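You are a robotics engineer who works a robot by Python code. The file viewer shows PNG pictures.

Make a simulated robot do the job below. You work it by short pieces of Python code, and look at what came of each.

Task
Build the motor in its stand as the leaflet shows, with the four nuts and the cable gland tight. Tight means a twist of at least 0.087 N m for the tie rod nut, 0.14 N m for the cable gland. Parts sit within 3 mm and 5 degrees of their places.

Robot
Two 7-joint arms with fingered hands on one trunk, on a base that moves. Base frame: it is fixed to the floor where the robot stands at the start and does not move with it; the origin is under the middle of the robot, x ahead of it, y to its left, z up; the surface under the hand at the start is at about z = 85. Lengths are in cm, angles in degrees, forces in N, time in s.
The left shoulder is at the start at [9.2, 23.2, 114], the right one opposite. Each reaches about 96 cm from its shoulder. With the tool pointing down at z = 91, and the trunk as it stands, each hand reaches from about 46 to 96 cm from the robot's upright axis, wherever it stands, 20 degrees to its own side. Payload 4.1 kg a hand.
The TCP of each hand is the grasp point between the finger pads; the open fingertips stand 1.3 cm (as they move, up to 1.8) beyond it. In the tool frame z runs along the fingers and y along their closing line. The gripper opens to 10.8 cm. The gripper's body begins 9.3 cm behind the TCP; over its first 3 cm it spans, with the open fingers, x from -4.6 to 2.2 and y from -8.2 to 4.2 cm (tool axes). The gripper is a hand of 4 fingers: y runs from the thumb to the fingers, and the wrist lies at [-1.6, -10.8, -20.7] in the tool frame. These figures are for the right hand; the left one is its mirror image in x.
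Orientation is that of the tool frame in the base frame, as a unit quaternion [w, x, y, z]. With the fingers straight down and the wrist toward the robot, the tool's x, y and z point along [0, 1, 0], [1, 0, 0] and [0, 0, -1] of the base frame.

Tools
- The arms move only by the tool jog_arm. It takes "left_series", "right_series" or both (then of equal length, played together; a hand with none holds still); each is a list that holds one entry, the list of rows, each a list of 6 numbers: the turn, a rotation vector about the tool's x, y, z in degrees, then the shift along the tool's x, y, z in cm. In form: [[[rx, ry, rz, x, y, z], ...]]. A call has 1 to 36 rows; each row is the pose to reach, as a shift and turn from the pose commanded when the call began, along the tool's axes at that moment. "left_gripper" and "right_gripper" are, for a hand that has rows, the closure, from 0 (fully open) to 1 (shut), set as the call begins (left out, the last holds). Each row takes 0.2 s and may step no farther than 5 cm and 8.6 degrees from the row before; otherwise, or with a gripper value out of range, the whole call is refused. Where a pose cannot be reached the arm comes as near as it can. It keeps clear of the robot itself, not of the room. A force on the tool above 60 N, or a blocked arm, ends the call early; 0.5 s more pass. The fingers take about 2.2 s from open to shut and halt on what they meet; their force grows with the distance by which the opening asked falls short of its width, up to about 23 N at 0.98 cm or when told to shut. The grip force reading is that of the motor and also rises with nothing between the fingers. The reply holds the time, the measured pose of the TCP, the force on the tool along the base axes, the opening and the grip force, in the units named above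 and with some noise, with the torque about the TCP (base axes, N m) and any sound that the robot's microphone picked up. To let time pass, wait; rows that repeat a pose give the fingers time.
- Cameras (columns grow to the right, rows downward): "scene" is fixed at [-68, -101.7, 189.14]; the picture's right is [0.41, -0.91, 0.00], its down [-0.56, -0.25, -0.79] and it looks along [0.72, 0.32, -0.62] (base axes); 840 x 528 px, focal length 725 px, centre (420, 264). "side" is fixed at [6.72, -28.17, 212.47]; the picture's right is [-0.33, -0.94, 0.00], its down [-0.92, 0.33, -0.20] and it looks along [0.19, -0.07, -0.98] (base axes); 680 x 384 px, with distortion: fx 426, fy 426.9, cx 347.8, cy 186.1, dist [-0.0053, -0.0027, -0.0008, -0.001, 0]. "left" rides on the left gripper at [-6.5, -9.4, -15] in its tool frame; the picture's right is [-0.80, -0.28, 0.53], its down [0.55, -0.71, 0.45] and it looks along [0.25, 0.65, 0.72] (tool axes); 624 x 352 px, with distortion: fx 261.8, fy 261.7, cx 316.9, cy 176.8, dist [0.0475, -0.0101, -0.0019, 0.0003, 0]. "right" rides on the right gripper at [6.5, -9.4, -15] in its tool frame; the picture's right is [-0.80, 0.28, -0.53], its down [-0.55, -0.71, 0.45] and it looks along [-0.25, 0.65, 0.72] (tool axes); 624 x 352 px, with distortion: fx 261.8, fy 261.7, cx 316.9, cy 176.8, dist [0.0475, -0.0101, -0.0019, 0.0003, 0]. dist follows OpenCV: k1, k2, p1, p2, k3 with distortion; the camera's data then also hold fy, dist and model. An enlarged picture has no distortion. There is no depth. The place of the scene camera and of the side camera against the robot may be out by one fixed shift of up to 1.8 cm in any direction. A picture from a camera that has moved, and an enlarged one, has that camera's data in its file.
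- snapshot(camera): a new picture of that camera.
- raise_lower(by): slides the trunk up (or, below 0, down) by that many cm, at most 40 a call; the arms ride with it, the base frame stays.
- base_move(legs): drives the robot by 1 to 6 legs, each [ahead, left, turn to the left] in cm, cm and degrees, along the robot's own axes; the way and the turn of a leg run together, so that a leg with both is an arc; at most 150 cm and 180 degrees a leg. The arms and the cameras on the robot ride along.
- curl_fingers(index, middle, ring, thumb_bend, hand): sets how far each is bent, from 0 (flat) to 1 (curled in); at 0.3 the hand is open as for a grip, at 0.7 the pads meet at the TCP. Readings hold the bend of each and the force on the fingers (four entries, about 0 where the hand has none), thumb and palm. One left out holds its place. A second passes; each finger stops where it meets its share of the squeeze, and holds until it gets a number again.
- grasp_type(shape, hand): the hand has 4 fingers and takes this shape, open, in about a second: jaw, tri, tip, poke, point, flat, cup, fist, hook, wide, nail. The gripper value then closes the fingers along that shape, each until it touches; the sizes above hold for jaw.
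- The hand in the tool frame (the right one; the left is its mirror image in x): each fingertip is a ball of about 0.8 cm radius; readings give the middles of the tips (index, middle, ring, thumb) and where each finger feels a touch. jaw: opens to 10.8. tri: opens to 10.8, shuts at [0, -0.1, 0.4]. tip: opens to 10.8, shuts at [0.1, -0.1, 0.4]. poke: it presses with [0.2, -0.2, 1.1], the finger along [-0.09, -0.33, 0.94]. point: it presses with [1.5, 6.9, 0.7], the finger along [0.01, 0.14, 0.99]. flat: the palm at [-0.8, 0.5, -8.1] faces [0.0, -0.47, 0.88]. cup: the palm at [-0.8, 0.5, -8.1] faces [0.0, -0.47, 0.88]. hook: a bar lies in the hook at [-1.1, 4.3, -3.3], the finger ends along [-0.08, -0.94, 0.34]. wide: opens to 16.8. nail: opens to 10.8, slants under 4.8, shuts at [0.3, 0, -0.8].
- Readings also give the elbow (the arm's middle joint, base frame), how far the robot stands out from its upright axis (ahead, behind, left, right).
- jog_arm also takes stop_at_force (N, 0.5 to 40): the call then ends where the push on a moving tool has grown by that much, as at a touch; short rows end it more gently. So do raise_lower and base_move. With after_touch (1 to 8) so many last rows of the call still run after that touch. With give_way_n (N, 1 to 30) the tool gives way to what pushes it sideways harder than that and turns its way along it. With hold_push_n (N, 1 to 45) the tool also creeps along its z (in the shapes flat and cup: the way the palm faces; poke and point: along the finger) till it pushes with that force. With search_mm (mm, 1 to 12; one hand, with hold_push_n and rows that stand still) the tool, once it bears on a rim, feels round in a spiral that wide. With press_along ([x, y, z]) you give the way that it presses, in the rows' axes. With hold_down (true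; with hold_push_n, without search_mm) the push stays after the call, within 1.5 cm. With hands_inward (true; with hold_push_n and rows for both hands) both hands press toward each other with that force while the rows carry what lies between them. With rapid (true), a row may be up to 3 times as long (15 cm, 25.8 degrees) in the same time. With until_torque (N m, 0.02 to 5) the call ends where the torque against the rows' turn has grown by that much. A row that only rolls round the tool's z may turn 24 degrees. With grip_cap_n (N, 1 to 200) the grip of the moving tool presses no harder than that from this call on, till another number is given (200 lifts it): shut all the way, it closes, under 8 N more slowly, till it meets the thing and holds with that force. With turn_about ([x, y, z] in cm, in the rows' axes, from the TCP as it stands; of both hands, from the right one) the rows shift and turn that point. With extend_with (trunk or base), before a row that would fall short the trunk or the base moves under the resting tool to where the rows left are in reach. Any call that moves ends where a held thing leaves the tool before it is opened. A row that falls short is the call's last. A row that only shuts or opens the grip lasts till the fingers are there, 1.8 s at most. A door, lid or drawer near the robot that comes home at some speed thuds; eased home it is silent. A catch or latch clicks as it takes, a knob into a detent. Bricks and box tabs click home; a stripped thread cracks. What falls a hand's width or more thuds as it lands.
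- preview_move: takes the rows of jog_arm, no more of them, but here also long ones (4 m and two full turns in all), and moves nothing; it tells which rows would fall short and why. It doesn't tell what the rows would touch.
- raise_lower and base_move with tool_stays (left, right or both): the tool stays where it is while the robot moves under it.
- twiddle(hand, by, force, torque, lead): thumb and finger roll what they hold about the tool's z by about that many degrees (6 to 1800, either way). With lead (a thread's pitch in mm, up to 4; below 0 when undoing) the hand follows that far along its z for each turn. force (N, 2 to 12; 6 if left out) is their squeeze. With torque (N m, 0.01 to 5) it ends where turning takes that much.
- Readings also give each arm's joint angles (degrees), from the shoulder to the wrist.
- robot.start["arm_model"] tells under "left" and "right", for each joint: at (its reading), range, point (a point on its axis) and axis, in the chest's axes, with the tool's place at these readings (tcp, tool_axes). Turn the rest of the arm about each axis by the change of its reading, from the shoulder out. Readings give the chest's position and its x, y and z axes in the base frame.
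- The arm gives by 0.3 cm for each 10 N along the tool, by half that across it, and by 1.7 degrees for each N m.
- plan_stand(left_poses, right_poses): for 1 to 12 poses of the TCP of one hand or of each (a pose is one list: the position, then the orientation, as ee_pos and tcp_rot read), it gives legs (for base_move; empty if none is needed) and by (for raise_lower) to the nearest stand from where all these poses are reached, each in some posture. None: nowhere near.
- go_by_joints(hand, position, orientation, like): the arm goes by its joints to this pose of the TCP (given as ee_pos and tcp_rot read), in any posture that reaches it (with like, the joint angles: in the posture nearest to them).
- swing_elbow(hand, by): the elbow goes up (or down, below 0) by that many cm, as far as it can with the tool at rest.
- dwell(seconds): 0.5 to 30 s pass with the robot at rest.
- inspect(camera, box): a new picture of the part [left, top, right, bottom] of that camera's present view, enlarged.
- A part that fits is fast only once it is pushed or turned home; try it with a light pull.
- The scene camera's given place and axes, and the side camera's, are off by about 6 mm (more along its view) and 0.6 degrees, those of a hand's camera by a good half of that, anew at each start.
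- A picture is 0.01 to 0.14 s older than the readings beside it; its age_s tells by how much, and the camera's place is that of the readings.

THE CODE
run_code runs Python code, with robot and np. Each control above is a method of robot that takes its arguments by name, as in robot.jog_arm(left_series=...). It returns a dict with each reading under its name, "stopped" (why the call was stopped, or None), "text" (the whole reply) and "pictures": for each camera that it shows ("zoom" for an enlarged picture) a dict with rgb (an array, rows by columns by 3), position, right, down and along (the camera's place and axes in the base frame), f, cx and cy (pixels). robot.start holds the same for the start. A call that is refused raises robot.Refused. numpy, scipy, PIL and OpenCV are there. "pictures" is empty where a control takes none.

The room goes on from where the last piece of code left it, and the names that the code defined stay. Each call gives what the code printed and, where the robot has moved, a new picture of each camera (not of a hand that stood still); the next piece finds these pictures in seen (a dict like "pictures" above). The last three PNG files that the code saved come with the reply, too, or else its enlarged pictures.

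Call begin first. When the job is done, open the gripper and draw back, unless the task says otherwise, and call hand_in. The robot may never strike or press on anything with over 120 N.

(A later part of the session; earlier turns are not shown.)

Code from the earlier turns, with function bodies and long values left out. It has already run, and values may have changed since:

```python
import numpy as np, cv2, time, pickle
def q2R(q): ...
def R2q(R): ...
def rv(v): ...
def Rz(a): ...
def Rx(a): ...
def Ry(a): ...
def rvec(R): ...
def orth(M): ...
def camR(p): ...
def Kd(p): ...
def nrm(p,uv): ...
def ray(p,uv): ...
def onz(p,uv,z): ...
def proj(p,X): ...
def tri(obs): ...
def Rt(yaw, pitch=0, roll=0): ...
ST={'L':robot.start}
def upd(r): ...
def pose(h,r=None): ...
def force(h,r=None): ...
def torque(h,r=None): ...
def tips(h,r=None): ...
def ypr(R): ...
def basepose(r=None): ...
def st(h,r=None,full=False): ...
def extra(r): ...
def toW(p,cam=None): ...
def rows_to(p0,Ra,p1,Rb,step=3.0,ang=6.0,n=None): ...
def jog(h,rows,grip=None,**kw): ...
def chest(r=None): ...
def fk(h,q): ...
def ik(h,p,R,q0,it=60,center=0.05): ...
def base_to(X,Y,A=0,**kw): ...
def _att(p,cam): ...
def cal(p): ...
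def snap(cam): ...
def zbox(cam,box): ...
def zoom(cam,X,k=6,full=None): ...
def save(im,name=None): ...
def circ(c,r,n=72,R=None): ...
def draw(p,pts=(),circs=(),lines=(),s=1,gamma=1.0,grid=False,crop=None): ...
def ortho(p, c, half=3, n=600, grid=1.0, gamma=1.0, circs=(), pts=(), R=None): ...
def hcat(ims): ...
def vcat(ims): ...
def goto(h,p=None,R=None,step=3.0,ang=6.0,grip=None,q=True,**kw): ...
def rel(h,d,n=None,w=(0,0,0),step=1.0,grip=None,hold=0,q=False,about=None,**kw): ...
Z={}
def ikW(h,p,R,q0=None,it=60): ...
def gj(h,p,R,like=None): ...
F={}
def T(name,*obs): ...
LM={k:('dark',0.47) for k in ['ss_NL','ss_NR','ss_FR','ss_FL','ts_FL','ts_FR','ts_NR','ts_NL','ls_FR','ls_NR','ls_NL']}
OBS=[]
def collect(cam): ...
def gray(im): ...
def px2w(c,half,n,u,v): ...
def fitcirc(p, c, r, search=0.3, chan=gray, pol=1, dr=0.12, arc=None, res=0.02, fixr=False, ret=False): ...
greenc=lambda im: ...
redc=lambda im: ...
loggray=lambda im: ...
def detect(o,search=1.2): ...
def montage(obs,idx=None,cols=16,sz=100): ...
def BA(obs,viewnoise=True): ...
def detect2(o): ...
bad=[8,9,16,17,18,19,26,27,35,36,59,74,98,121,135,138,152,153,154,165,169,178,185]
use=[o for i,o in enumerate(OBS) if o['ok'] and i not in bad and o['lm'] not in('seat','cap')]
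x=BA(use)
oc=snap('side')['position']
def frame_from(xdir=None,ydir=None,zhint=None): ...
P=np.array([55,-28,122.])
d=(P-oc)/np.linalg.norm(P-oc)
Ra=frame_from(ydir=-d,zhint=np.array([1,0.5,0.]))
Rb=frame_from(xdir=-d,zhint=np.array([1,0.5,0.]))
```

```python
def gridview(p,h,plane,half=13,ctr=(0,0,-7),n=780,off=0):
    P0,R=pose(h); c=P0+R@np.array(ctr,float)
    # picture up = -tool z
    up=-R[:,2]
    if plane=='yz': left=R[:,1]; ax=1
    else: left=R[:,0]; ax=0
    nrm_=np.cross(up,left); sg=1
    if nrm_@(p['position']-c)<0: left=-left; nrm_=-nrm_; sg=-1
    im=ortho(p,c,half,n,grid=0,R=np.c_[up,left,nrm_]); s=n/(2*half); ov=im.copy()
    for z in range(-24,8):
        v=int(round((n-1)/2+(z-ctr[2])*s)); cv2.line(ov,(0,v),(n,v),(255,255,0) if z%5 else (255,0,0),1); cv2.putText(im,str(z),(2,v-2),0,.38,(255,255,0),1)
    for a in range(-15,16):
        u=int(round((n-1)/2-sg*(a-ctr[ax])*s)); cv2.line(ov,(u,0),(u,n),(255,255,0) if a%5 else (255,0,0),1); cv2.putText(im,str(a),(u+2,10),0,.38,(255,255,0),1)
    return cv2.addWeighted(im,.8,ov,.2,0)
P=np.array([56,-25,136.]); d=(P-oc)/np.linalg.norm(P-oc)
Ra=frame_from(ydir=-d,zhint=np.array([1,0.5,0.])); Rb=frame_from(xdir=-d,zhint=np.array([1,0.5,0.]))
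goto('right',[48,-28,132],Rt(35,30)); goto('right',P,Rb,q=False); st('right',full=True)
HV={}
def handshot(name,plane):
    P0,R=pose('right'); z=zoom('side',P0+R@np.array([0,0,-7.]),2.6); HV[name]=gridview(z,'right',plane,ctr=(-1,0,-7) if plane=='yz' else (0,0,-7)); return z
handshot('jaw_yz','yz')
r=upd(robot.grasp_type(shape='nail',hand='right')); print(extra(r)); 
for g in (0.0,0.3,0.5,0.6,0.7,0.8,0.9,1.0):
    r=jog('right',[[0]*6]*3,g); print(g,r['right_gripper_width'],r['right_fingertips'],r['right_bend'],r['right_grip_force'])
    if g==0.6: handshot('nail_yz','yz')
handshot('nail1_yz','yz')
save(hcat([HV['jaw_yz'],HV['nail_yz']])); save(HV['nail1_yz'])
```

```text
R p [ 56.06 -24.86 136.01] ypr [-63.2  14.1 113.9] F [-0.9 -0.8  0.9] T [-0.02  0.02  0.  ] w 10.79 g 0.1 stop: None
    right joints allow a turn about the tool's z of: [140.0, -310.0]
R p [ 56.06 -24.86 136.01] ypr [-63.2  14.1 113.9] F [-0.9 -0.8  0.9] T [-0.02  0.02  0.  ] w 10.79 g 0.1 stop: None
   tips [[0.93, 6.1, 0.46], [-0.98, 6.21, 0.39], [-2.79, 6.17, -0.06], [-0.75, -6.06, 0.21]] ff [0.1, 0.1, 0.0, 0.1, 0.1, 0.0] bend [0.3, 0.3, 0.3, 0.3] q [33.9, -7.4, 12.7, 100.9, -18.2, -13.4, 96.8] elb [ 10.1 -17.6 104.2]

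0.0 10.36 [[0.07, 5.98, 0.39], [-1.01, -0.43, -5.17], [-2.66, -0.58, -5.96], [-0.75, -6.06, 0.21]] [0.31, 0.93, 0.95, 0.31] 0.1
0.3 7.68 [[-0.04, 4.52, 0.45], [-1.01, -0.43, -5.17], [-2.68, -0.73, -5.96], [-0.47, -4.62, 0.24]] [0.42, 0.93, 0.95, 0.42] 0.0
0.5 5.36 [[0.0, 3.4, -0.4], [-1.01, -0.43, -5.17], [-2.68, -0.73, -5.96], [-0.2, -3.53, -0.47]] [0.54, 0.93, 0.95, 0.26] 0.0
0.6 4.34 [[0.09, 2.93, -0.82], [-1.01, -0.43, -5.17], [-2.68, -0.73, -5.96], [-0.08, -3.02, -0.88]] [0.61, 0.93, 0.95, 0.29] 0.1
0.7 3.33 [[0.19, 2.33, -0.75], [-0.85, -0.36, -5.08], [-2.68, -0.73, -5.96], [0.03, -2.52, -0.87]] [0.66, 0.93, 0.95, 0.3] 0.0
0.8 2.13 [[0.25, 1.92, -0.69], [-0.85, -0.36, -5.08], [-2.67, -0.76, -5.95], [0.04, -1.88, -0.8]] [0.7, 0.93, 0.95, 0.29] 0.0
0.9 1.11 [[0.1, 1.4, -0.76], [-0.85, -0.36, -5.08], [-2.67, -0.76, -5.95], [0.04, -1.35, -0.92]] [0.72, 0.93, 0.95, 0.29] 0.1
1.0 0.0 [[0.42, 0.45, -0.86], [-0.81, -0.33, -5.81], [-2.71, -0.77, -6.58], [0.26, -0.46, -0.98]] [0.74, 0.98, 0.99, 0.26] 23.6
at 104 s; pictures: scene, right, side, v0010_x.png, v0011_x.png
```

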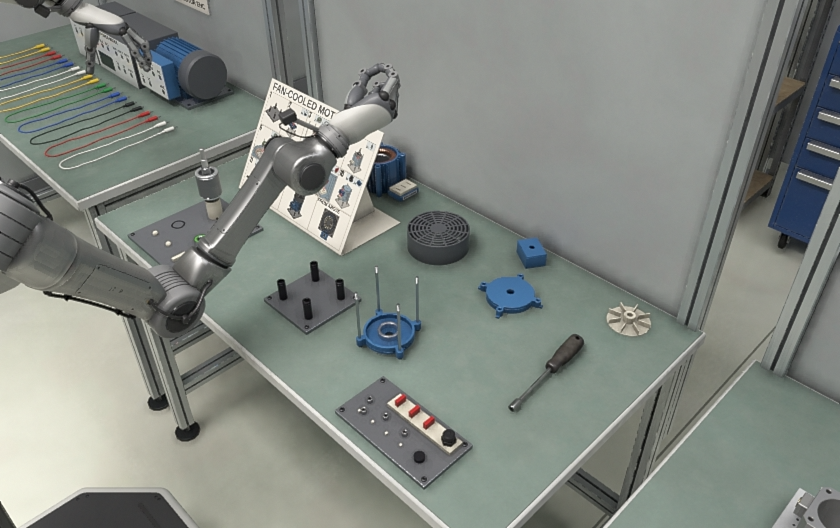

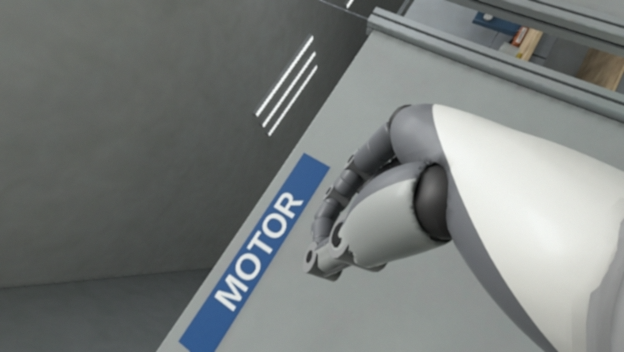

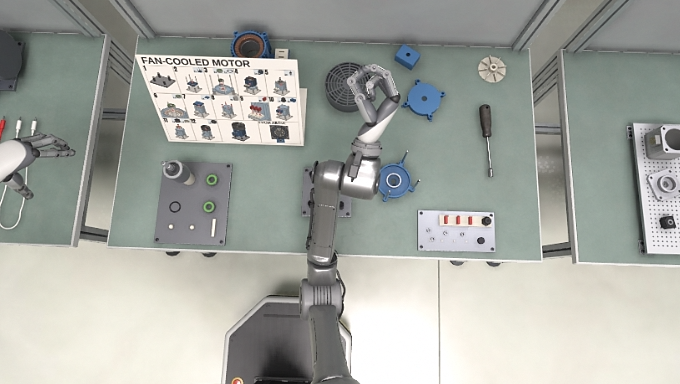

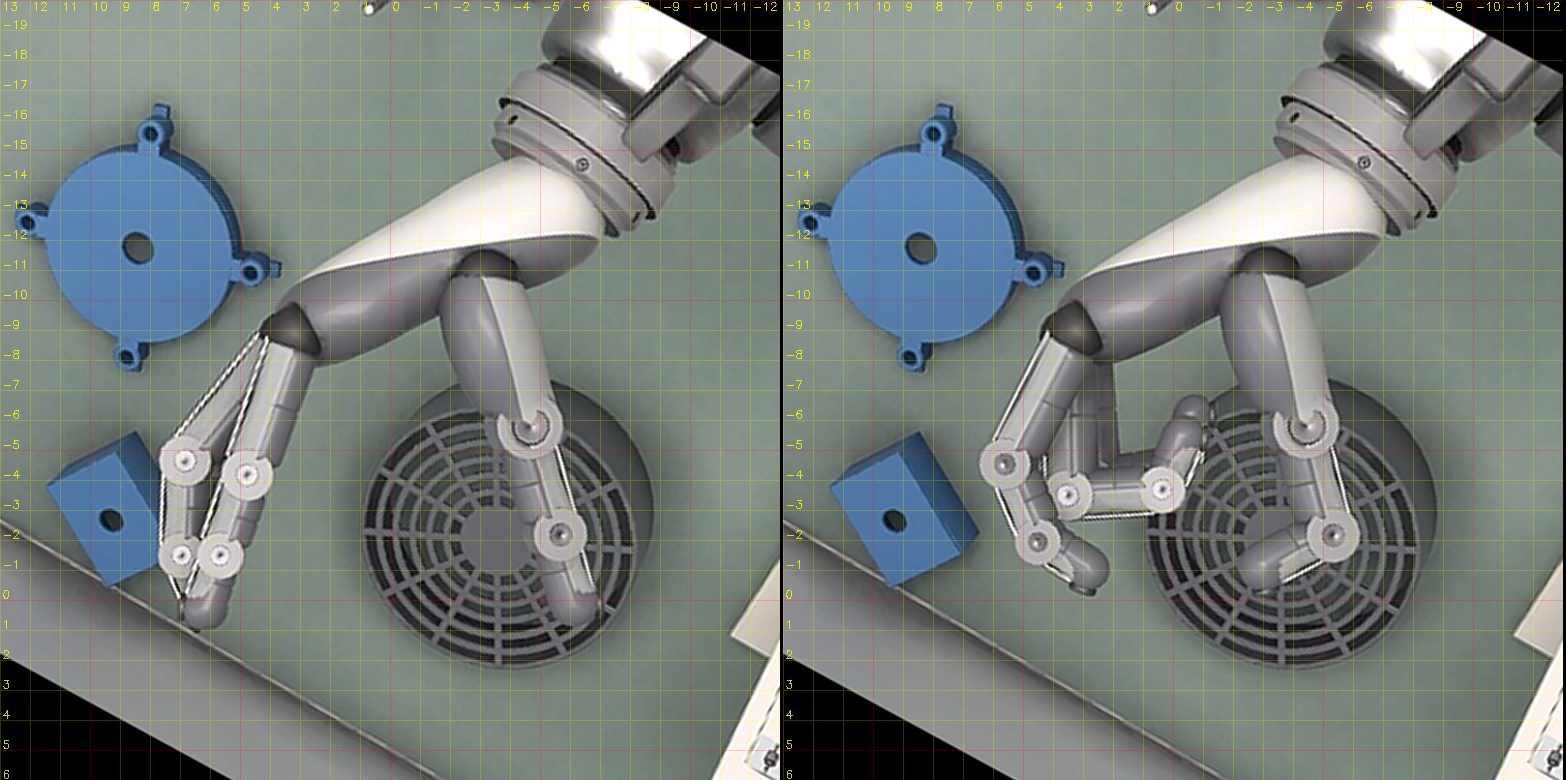

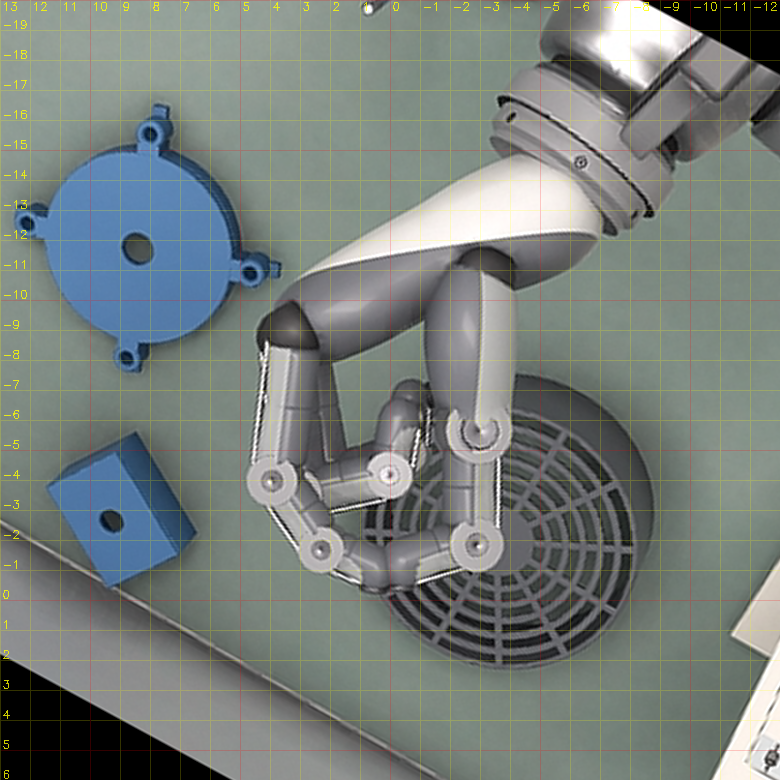

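```python
SH={}
for shp in ('tip','tri','wide','jaw'):
    r=upd(robot.grasp_type(shape=shp,hand='right')); print(shp)
    for g in (0.0,0.3,0.5,0.7,0.85):
        r=jog('right',[[0]*6]*2,g); print(' ',g,r['right_gripper_width'],r['right_fingertips'],r['right_bend'])
        if (shp,g) in (('tip',0.7),('tri',0.7),('wide',0.3),('jaw',0.5)): handshot(shp+'_g','yz')
    jog('right',[[0]*6]*2,0)
save(hcat([HV['tip_g'],HV['tri_g']])); save(hcat([HV['wide_g'],HV['jaw_g']]))
goto('right',P,Ra,q=False); st('right',full=True)
handshot('jaw_xz','xz')
r=upd(robot.grasp_type(shape='nail',hand='right')); jog('right',[[0]*6]*2,0.7); handshot('nail_xz','xz')
save(hcat([HV['jaw_xz'],HV['nail_xz']]))
```

```text
tip
  0.0 10.53 [[0.12, 6.07, 0.37], [-1.03, -0.34, -5.13], [-2.71, -0.79, -5.86], [-0.73, -6.05, 0.21]] [0.3, 0.93, 0.95, 0.32]
  0.3 7.88 [[0.05, 4.55, 0.46], [-0.92, -0.45, -5.03], [-2.68, -0.77, -6.04], [-0.49, -4.64, 0.29]] [0.41, 0.93, 0.95, 0.41]
  0.5 5.25 [[-0.06, 3.36, 0.56], [-1.02, -0.43, -5.09], [-2.68, -0.77, -6.04], [-0.3, -3.48, 0.32]] [0.5, 0.93, 0.95, 0.5]
  0.7 3.29 [[0.02, 2.37, 0.39], [-1.02, -0.43, -5.09], [-2.72, -0.72, -5.98], [-0.24, -2.42, 0.31]] [0.58, 0.93, 0.95, 0.58]
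  0.85 1.5 [[0.1, 1.39, 0.4], [-0.95, -0.44, -5.12], [-2.73, -0.77, -5.96], [0.08, -1.59, 0.3]] [0.66, 0.93, 0.95, 0.65]
tri
  0.0 10.53 [[0.93, 5.59, 0.47], [-1.06, 6.23, 0.45], [-2.73, -0.77, -5.96], [-0.61, -6.15, 0.22]] [0.32, 0.3, 0.95, 0.31]
  0.3 7.66 [[0.84, 4.54, 0.48], [-0.85, 4.43, 0.37], [-2.73, -0.77, -5.96], [-0.51, -4.55, 0.33]] [0.42, 0.42, 0.95, 0.42]
  0.5 5.39 [[0.89, 3.5, 0.41], [-0.95, 3.56, 0.39], [-2.73, -0.77, -5.96], [-0.37, -3.41, 0.3]] [0.5, 0.5, 0.95, 0.5]
  0.7 3.17 [[0.91, 2.44, 0.41], [-0.88, 2.47, 0.43], [-2.8, -0.76, -5.92], [-0.21, -2.59, 0.37]] [0.58, 0.58, 0.95, 0.59]
  0.85 1.69 [[0.87, 1.62, 0.43], [-0.93, 1.54, 0.49], [-2.74, -0.76, -5.96], [0.01, -1.72, 0.33]] [0.64, 0.64, 0.95, 0.64]
wide
  0.0 16.49 [[0.87, 9.2, -1.87], [-1.05, 9.22, -1.9], [-2.81, 9.24, -2.31], [-0.93, -8.87, -1.61]] [0.12, 0.14, 0.1, 0.0]
  0.3 11.8 [[0.84, 6.71, 0.15], [-0.98, 6.61, 0.17], [-2.7, 6.7, -0.15], [-0.84, -6.48, -0.08]] [0.28, 0.28, 0.27, 0.37]
  0.5 8.37 [[0.79, 5.04, 0.52], [-0.96, 4.89, 0.37], [-2.72, 5.09, -0.01], [-0.62, -5.05, 0.21]] [0.39, 0.39, 0.39, 0.4]
  0.7 5.03 [[0.81, 3.35, 0.35], [-1.07, 3.28, 0.41], [-2.68, 3.33, -0.02], [-0.28, -3.26, 0.28]] [0.51, 0.52, 0.51, 0.51]
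  0.85 2.58 [[0.88, 2.02, 0.42], [-0.94, 1.99, 0.38], [-2.81, 2.1, 0.02], [-0.06, -2.09, 0.25]] [0.61, 0.61, 0.6, 0.6]
jaw
  0.0 10.53 [[0.9, 5.89, 0.36], [-0.89, 6.18, 0.38], [-2.85, 6.34, 0.06], [-0.81, -6.07, 0.23]] [0.31, 0.3, 0.3, 0.31]
  0.3 7.69 [[0.78, 4.56, 0.43], [-1.01, 4.57, 0.42], [-2.67, 4.6, 0.03], [-0.49, -4.67, 0.3]] [0.42, 0.42, 0.42, 0.42]
  0.5 5.42 [[0.87, 3.52, 0.44], [-1.02, 3.49, 0.47], [-2.72, 3.61, -0.02], [-0.28, -3.48, 0.28]] [0.5, 0.5, 0.5, 0.5]
  0.7 3.33 [[0.95, 2.39, 0.38], [-1.0, 2.42, 0.41], [-2.78, 2.52, -0.05], [-0.24, -2.45, 0.39]] [0.58, 0.58, 0.58, 0.58]
  0.85 1.5 [[0.82, 1.54, 0.38], [-0.95, 1.52, 0.43], [-2.72, 1.56, -0.07], [-0.05, -1.37, 0.25]] [0.66, 0.65, 0.64, 0.65]
R p [ 56.03 -25.27 135.98] ypr [ 177.3   62.3 -147.7] F [-0.7  0.3  0. ] T [ 0.02 -0.02 -0.04] w 10.59 g 0.0 stop: None
    right joints allow a turn about the tool's z of: [100.0, -220.0]
R p [ 56.03 -25.27 135.98] ypr [ 177.3   62.3 -147.7] F [-0.7  0.3  0. ] T [ 0.02 -0.02 -0.04] w 10.59 g 0.0 stop: None
   tips [[0.91, 5.99, 0.4], [-0.87, 6.22, 0.35], [-2.63, 6.22, 0.04], [-0.63, -6.08, 0.25]] ff [0.0, 0.0, 0.0, 0.1, 0.1, 0.0] bend [0.31, 0.3, 0.3, 0.31] q [38.7, 13.9, 8.2, 70.1, -21.2, 54.1, 39.1] elb [ 14.4 -30.3 107.8]
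at 151 s; pictures: scene, right, side, v0012_x.png, v0013_x.png, v0014_x.png
```

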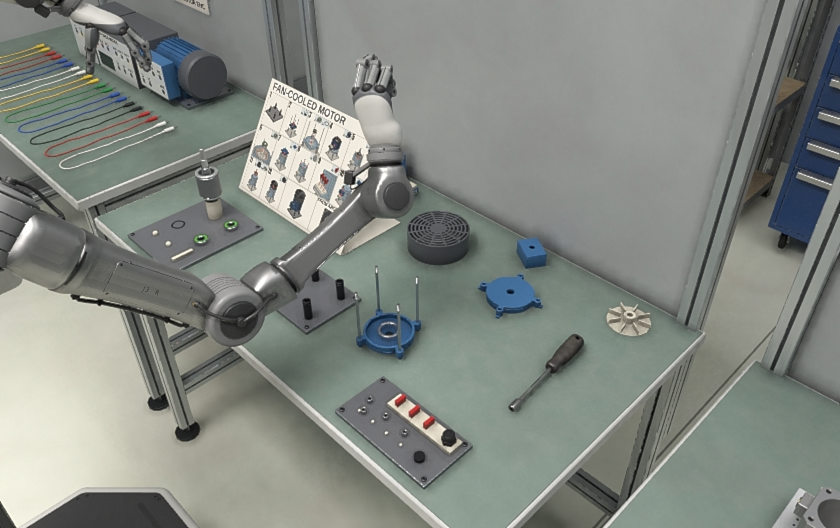

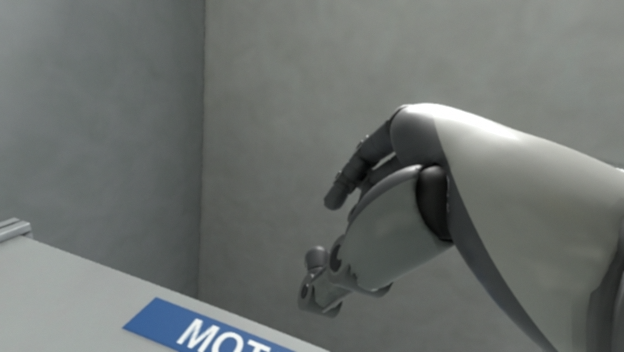

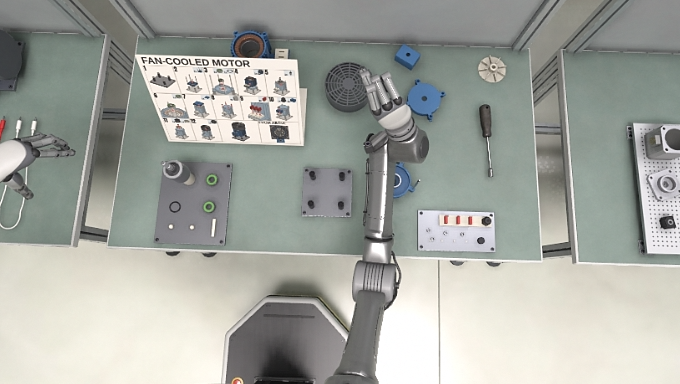

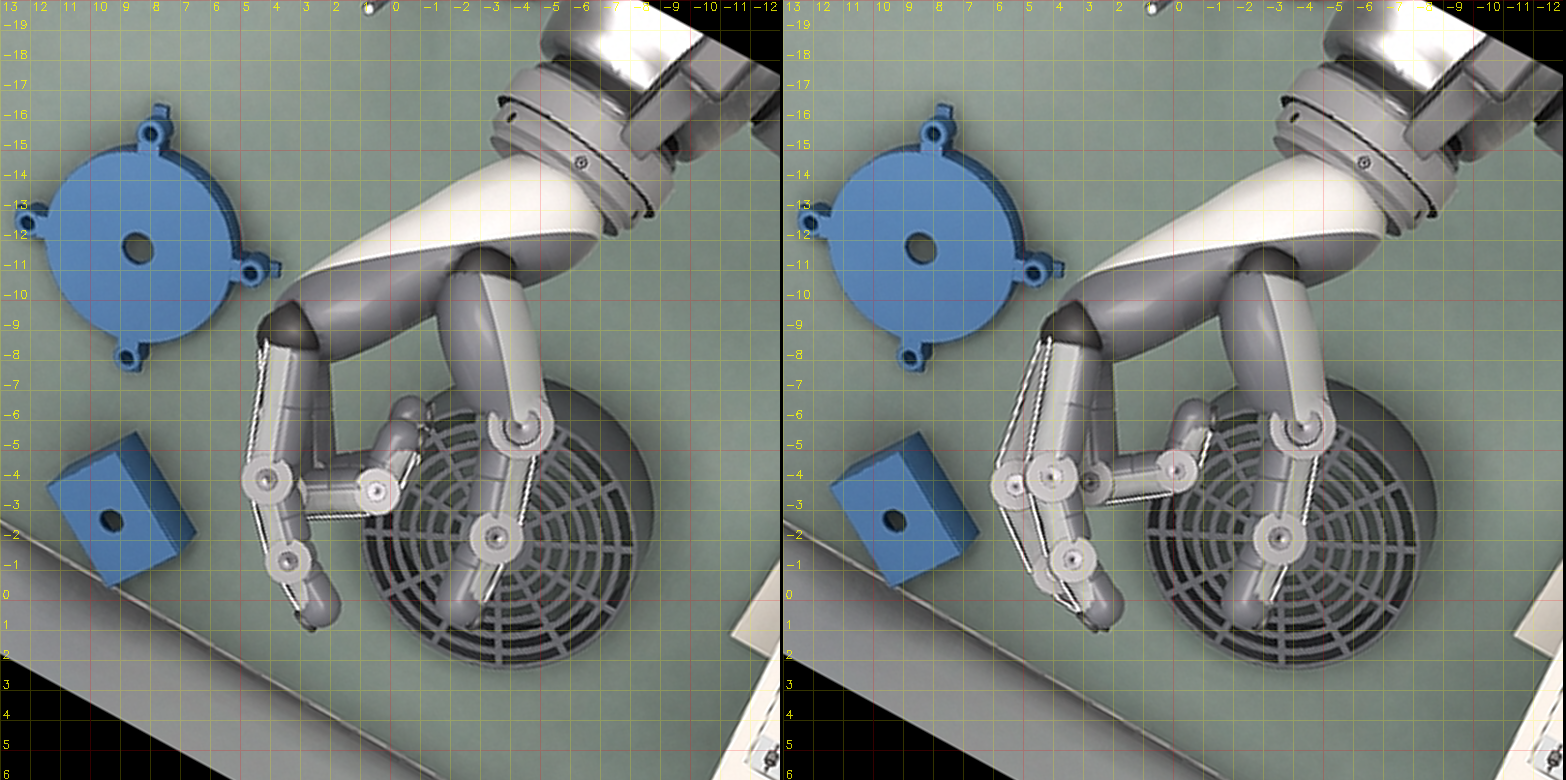

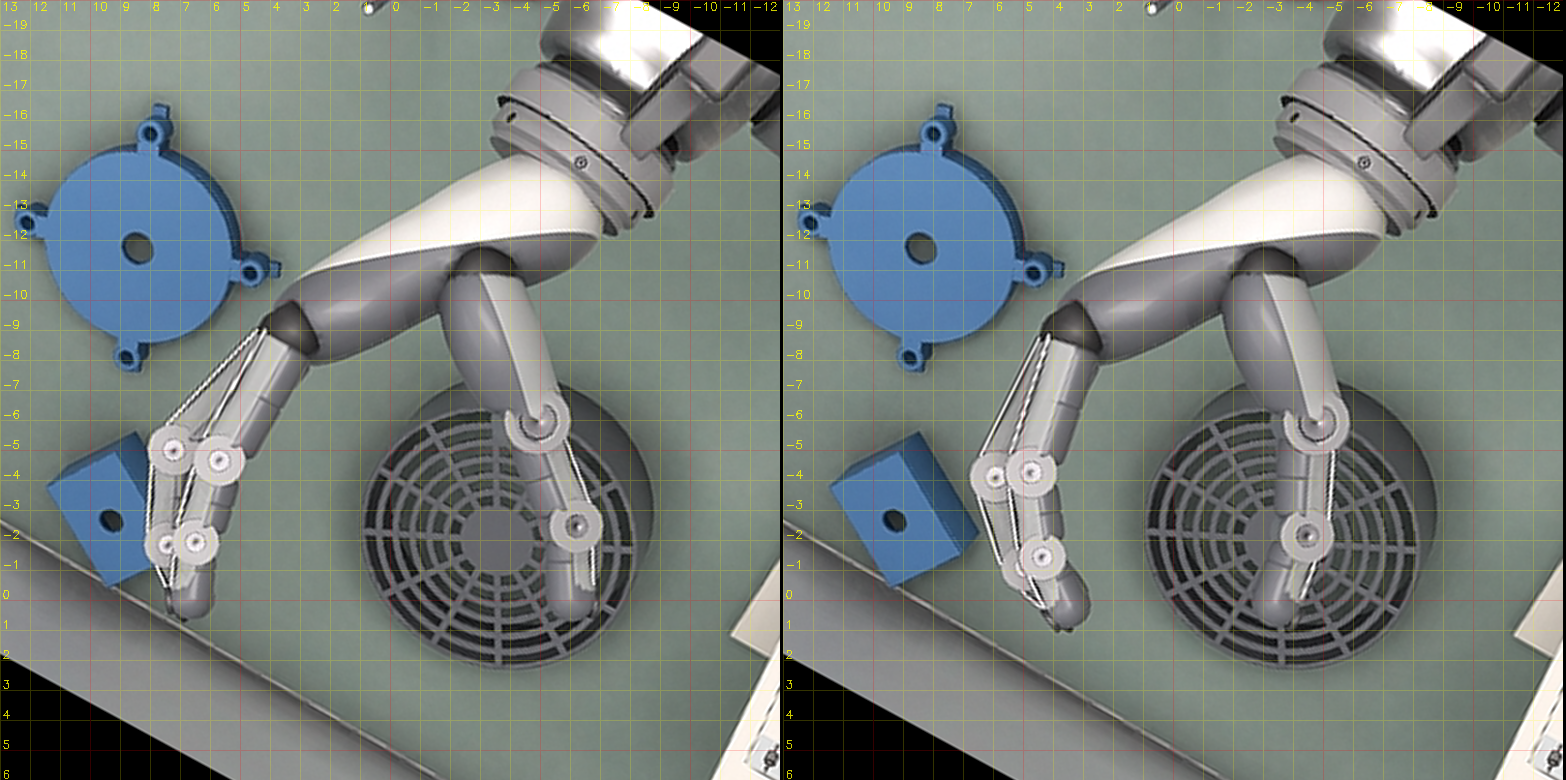

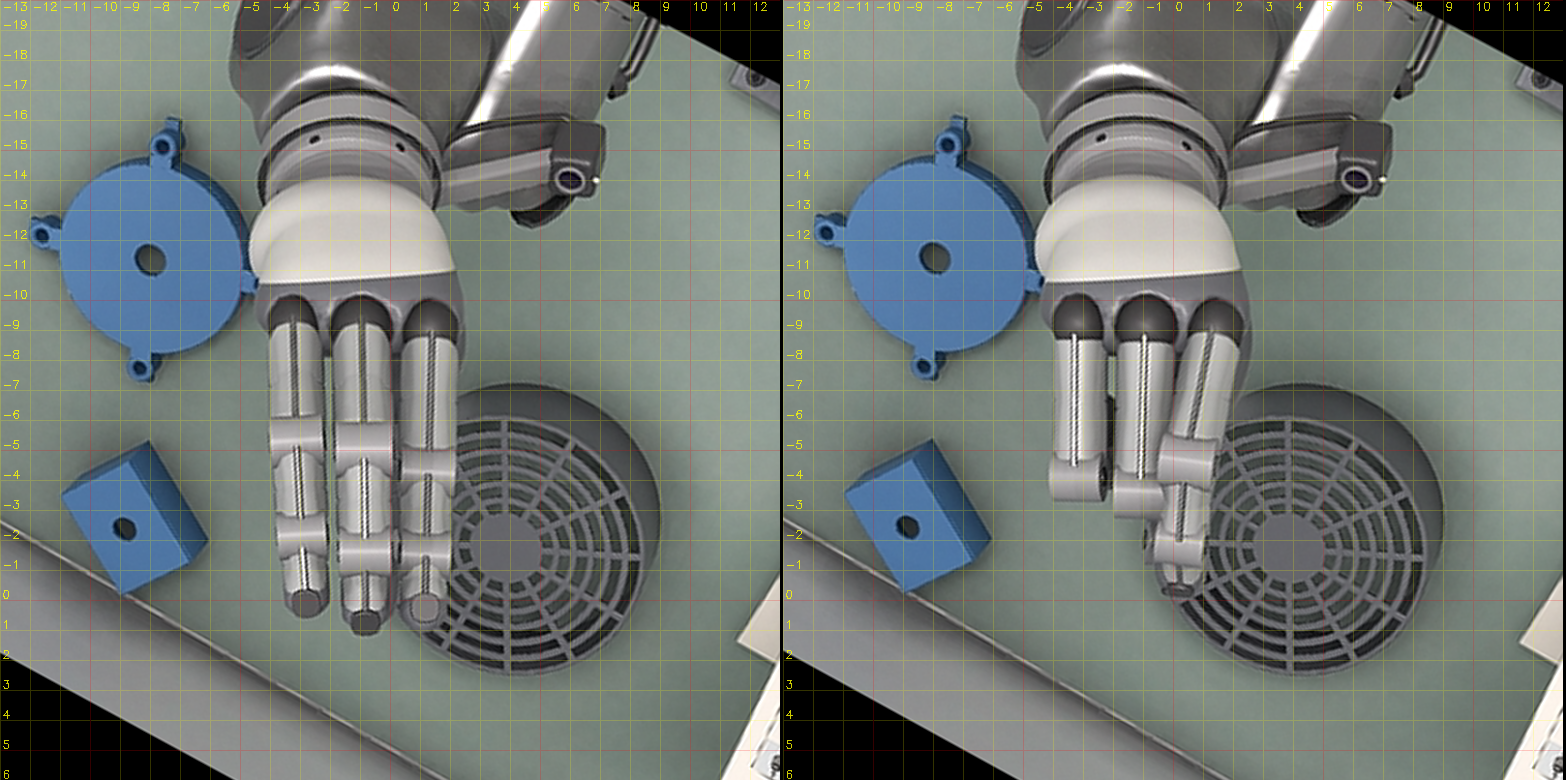

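```python
r=upd(robot.grasp_type(shape='wide',hand='right'))
goto('right',[52,-28,132],Rt(30,30)); goto('right',[45,-32,120],Rt(30)); st('right',full=True)
def T2(*obs):
    X,e=tri([(Z[k] if isinstance(k,str) else k,uv) for k,uv in obs]); return X,e
for n_,a,b in (('r1',(416,93),(368,45)),('r2',(543,47),(550,93)),('r3',(594,172),(466,216)),('r4',(465,218),(277,163))): T(n_,('sd_mid',a),('sc_shield',b))
T('p_NL',('sd_mid',(127,270)),('sc_stand',(1077-843,165)))
T('p_NR',('sd_mid',(257,274)),('sc_stand',(1230-843,279)))
T('p_FR',('sd_mid',(262,148)),('sc_stand',(1429-843,163)))
T('p_FL',('sd_mid',(134,144)),('sc_stand',(1274-843,55)))
T('seat',('sd_mid',(484,172)),('sc_shield',(425,329)))
c=np.mean([F['r%d'%i] for i in (1,2,3,4)],0); print(c,[ (np.degrees(np.arctan2(*(F['r%d'%i]-c)[[1,0]])),np.linalg.norm(F['r%d'%i]-c)) for i in (1,2,3,4)])
cs=np.mean([F[k] for k in('p_NL','p_NR','p_FR','p_FL')],0); print(cs,[ (np.degrees(np.arctan2(*(F[k]-cs)[[1,0]])),np.linalg.norm(F[k]-cs)) for k in('p_NL','p_NR','p_FR','p_FL')])
save(hcat([ortho(Z['sd_mid'],[c[0],c[1],87.2],8,720),ortho(Z['sc_shield'],[c[0],c[1],87.2],8,720)]))
def elev(p,c,half=6,n=720,gamma=1.0):
    # view on the vertical plane through c that faces the camera
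    c=np.array(c,float); d=p['position']-c; d[2]=0; d/=np.linalg.norm(d); up=np.array([0,0,1.]); left=np.cross(d,up)
    im=ortho(p,c,half,n,grid=0,R=np.c_[up,left,d],gamma=gamma); s=n/(2*half); ov=im.copy(); g=1 if half>2.5 else .5
    for z in np.arange(np.ceil(c[2]-half),c[2]+half,g):
        v=int(round((n-1)/2-(z-c[2])*s)); cv2.line(ov,(0,v),(n,v),(255,255,0),1); cv2.putText(im,'%g'%z,(2,v-2),0,.38,(255,255,0),1)
    for a in np.arange(-int(half),int(half)+.1,g):
        u=int(round((n-1)/2+a*s)); cv2.line(ov,(u,0),(u,n),(255,255,0),1); cv2.putText(im,'%g'%a,(u+2,10),0,.38,(255,255,0),1)
    return cv2.addWeighted(im,.8,ov,.2,0)
save(hcat([elev(Z['sc_shield'],[F['r3'][0],F['r3'][1],86.5],2.4),elev(Z['sc_shield'],[F['r4'][0],F['r4'][1],98.5],2.4),]))
```

```text
R p [ 44.98 -31.85 120.04] ypr [29.9 -0.1 -0.1] F [ 0.  -0.3  0.2] T [0.01 0.01 0.01] w 16.62 g 0.1 stop: None
   tips [[0.77, 9.07, -1.97], [-0.98, 9.18, -1.9], [-2.82, 9.16, -2.35], [-1.01, -9.0, -1.62]] ff [0.1, 0.0, 0.0, 0.0, 0.0, 0.1] bend [0.12, 0.14, 0.11, 0.0] q [123.7, 74.1, -148.2, 96.8, -28.5, 19.7, 143.6] elb [  8.4 -49.9 156.8]
r1 [ 47.001 -31.245  99.224] [0.051 0.051]
r2 [ 50.273 -39.377  99.255] [0.023 0.023]
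r3 [ 42.115 -42.612  99.295] [0.052 0.052]
r4 [ 38.904 -34.442  99.241] [0.044 0.044]
p_NL [ 36.412 -12.479  90.637] [0.027 0.027]
p_NR [ 36.359 -21.257  90.737] [0.013 0.013]
p_FR [ 45.115 -21.329  90.725] [0.02 0.02]
p_FL [ 45.16  -12.559  90.689] [0.027 0.027]
seat [ 44.641 -36.902  87.401] [0.028 0.028]
[ 44.573 -36.919  99.254] [(np.float64(66.83354679771728), np.float64(6.171544662701768)), (np.float64(-23.32401773541181), np.float64(6.206814208701466)), (np.float64(-113.35563323463714), np.float64(6.201260091372622)), (np.float64(156.4011734049711), np.float64(6.186505510355498))]
[ 40.761 -16.906  90.697] [(np.float64(134.49053789695566), np.float64(6.2063355120564845)), (np.float64(-135.33493439151005), np.float64(6.190087496082043)), (np.float64(-45.45431088966587), np.float64(6.205962860289777)), (np.float64(44.66385129397199), np.float64(6.183988793807082))]
at 158 s; pictures: scene, right, side, v0015_x.png, v0016_x.png
```

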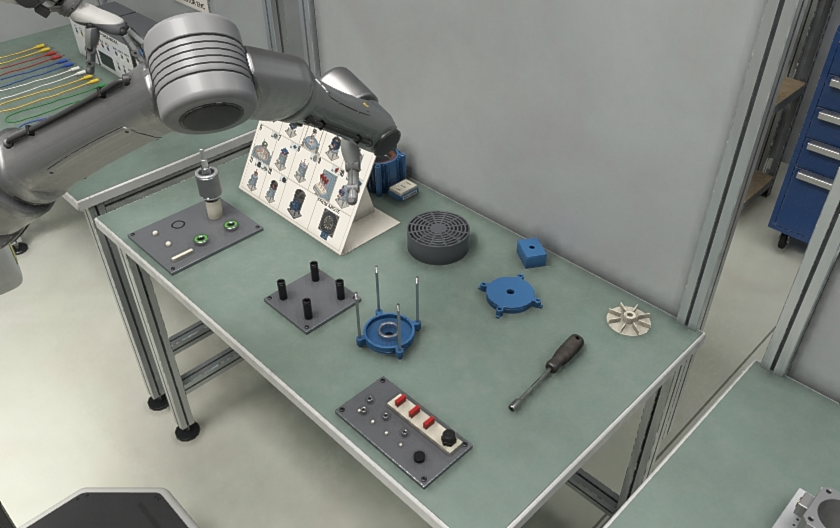

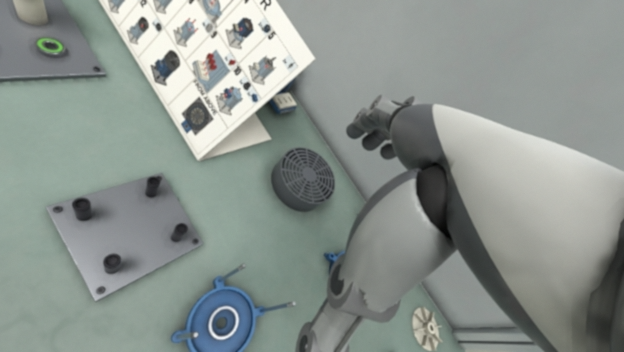

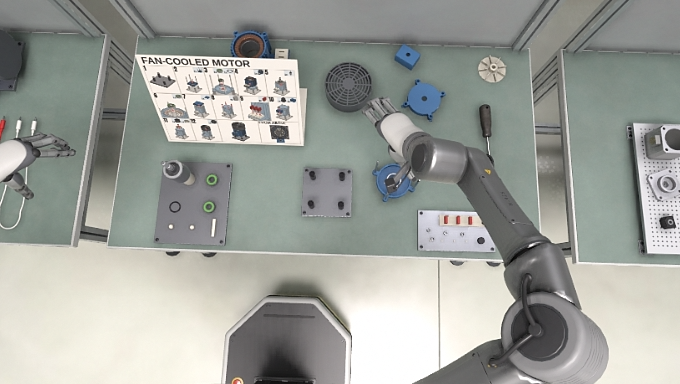

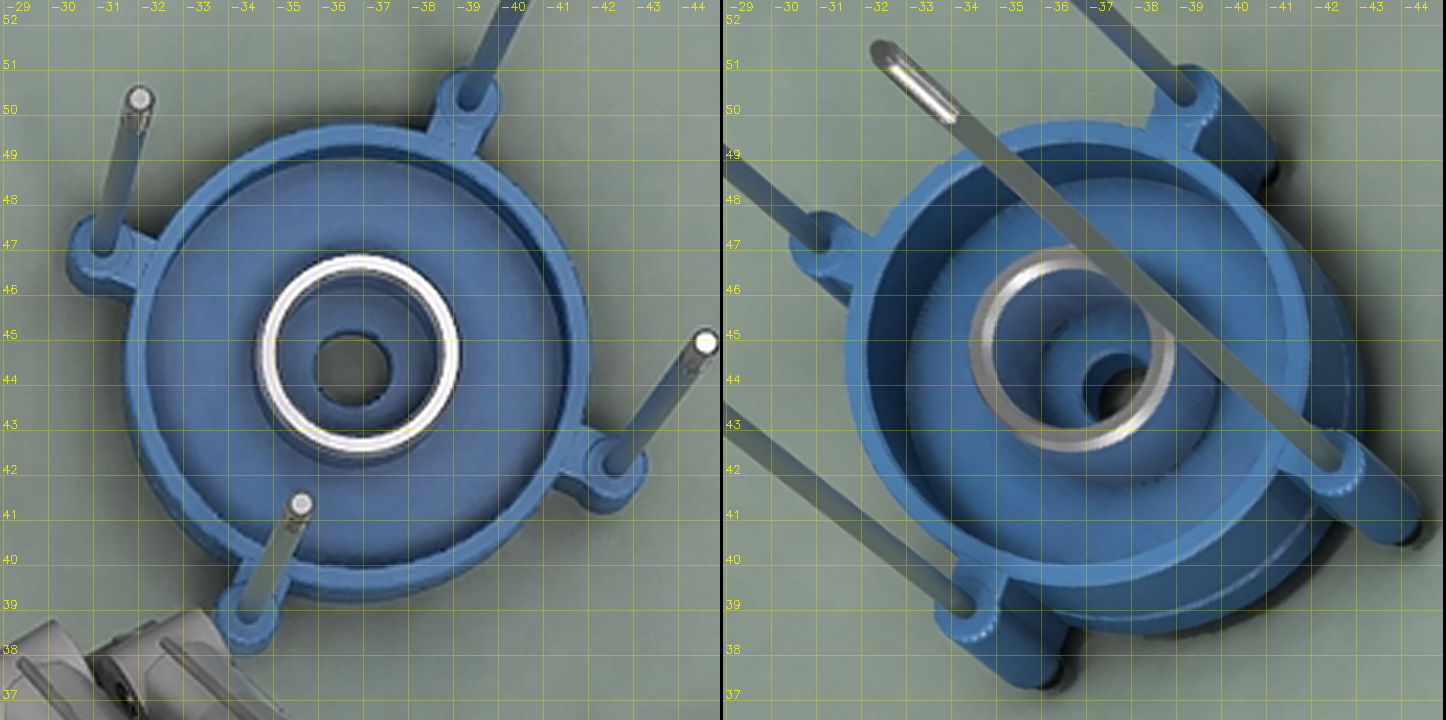

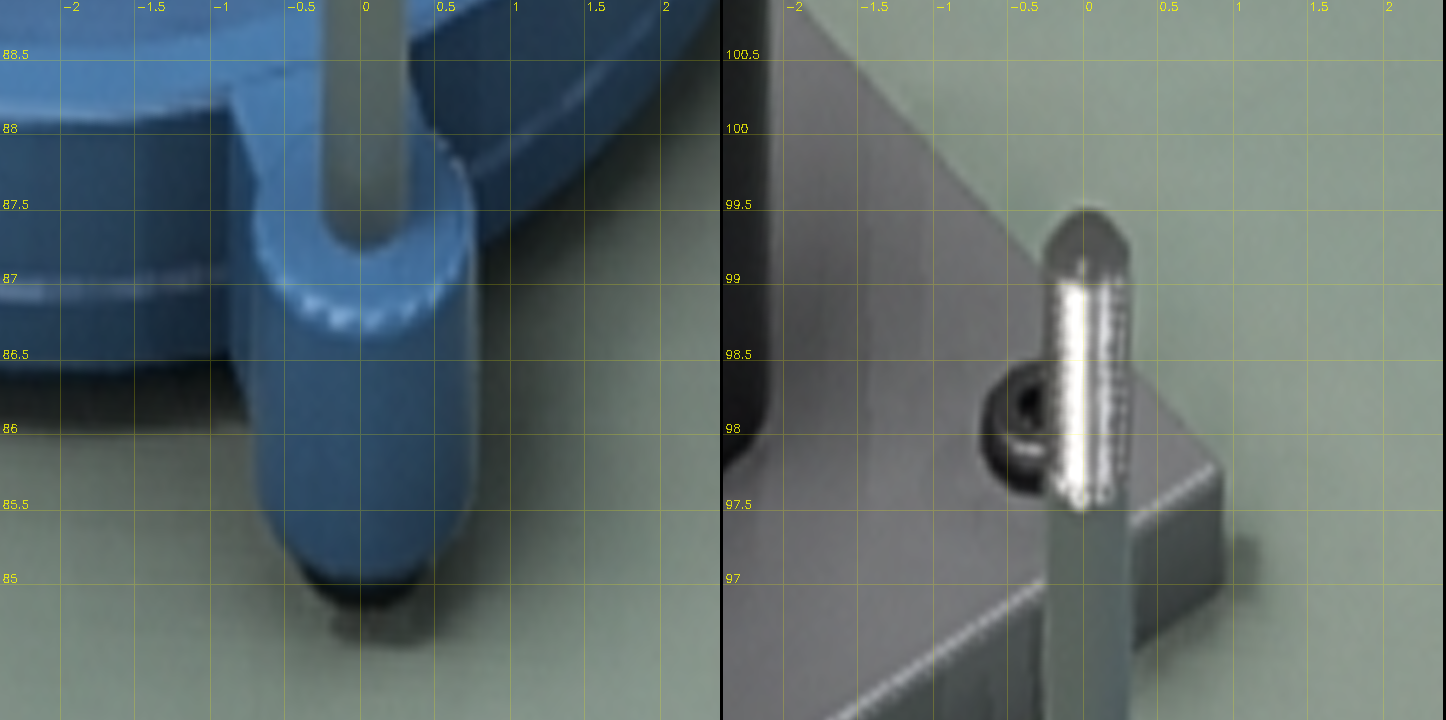

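```python
goto('right',[45,-42,130],Rt(30)); st('right',full=True)
q,e,m,PP=ikW('right',[45,-42,128],Rt(30),[40,65,-15,105,88,-75,-2]); print(q,m)
gj('right',[45,-42,128],Rt(30),like=[35,58,-5,100,85,-85,-2])
```

```text
R p [ 44.83 -41.99 130.06] ypr [30.2  0.2 -0. ] F [-0.2 -0.1  0.3] T [-0.03 -0.02 -0.02] w 16.65 g 0.1 stop: None
   tips [[0.77, 9.07, -1.97], [-0.98, 9.18, -1.9], [-2.82, 9.16, -2.35], [-1.01, -9.0, -1.62]] ff [0.1, 0.0, 0.1, 0.1, 0.0, 0.0] bend [0.12, 0.14, 0.11, 0.0] q [118.3, 87.1, -127.1, 81.8, -41.0, 46.8, 144.7] elb [  3.  -55.  153.2]
[ 58.583  83.159 -37.735 101.343  95.511 -68.83    3.161] 42.65731890631692
R p [ 45.04 -42.   128.01] ypr [30.  -0.2 -0.1] F [0.2 0.2 0.7] T [ 0.01 -0.01 -0.02] w 16.64 g 0.1 stop: None
   tips [[0.77, 9.07, -1.97], [-0.98, 9.18, -1.9], [-2.82, 9.16, -2.35], [-1.01, -9.0, -1.62]] ff [0.0, 0.1, 0.0, 0.1, 0.0, 0.0] bend [0.12, 0.14, 0.11, 0.0] q [50.5, 75.6, -21.6, 101.7, 88.4, -79.4, 4.3] elb [  6.3 -57.6 134. ]
at 164 s; pictures: scene, right, side
```

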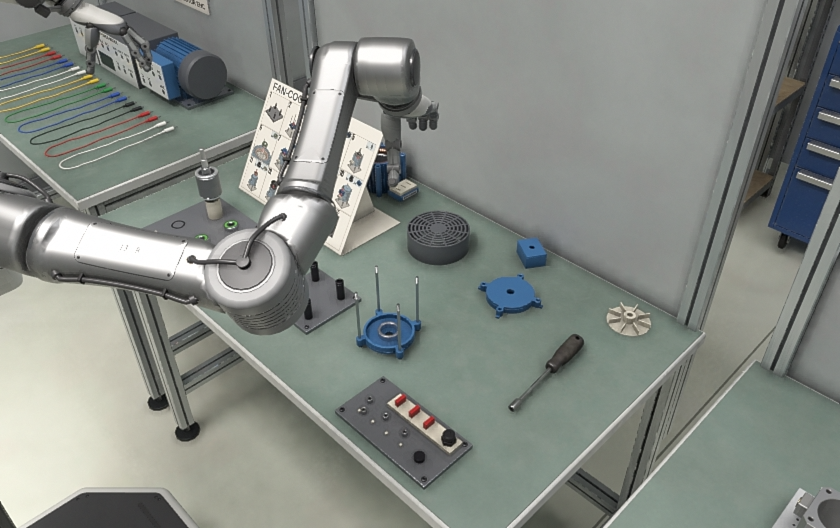

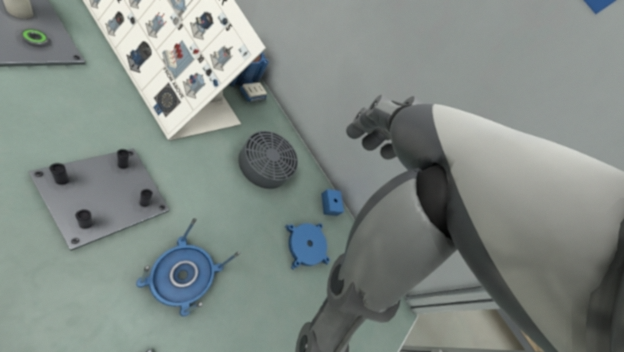

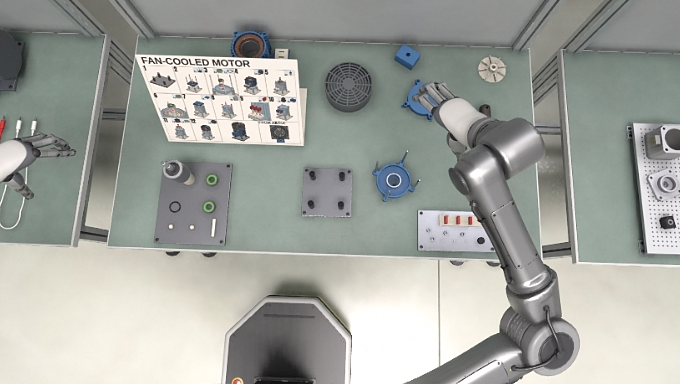

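```python
lib7=r'''
def fine(h,p,R,n=4,tol=0.04,atol=0.15,q=False,**kw):
    p=np.array(p,float)
    for i in range(n):
        p0,Ra=pose(h); e=np.linalg.norm(p-p0); a=np.linalg.norm(rvec(Ra.T@R))
        if e<tol and a<atol: break
        rows=rows_to(p0,Ra,p,R,2.5,5); 
        if len(rows)>34: r=goto(h,p,R,**kw)
        else: r=jog(h,rows+[rows[-1]],**kw)
        if r['stopped']: print('STOP',r['stopped']); break
    if not q: st(h)
    return ST['L']
def tcp_for(X,R,off): return np.array(X,float)-R@np.array(off,float)
'''
open('lib7.py','w').write(lib7); exec(lib7)
import inspect as _i
SHC=np.array([44.6,-36.91]); Rg=Rt(21.6)
goto('right',tcp_for([*SHC,104],Rg,[-1.2,0,0]),Rg,grip=0.28)
fine('right',tcp_for([*SHC,104],Rg,[-1.2,0,0]),Rg); st('right',full=True)
f=snap('right'); 
save(draw(f,pts=[F['r%d'%i] for i in (1,2,3,4)],circs=[([*SHC,87.45],5.15),([*SHC,87.45],2.2)],s=2))
```

```text
R p [ 43.99 -35.97 103.98] ypr [21.5 -0.3 -0.6] F [0.6 0.8 0.2] T [ 0.    0.02 -0.02] w 12.15 g 0.1 stop: None
R p [ 43.99 -35.97 103.98] ypr [21.5 -0.3 -0.6] F [0.6 0.8 0.2] T [ 0.    0.02 -0.02] w 12.15 g 0.1 stop: None
   tips [[0.91, 6.79, -0.02], [-1.03, 6.79, 0.02], [-2.7, 6.89, -0.28], [-0.83, -6.74, -0.17]] ff [0.0, 0.0, 0.1, 0.0, 0.0, 0.0] bend [0.27, 0.27, 0.26, 0.16] q [29.4, 63.6, -31.5, 111.4, 55.9, -62.0, 22.5] elb [  3.4 -55.8 120.7]
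at 169 s; pictures: scene, right, side, v0017_x.png
```

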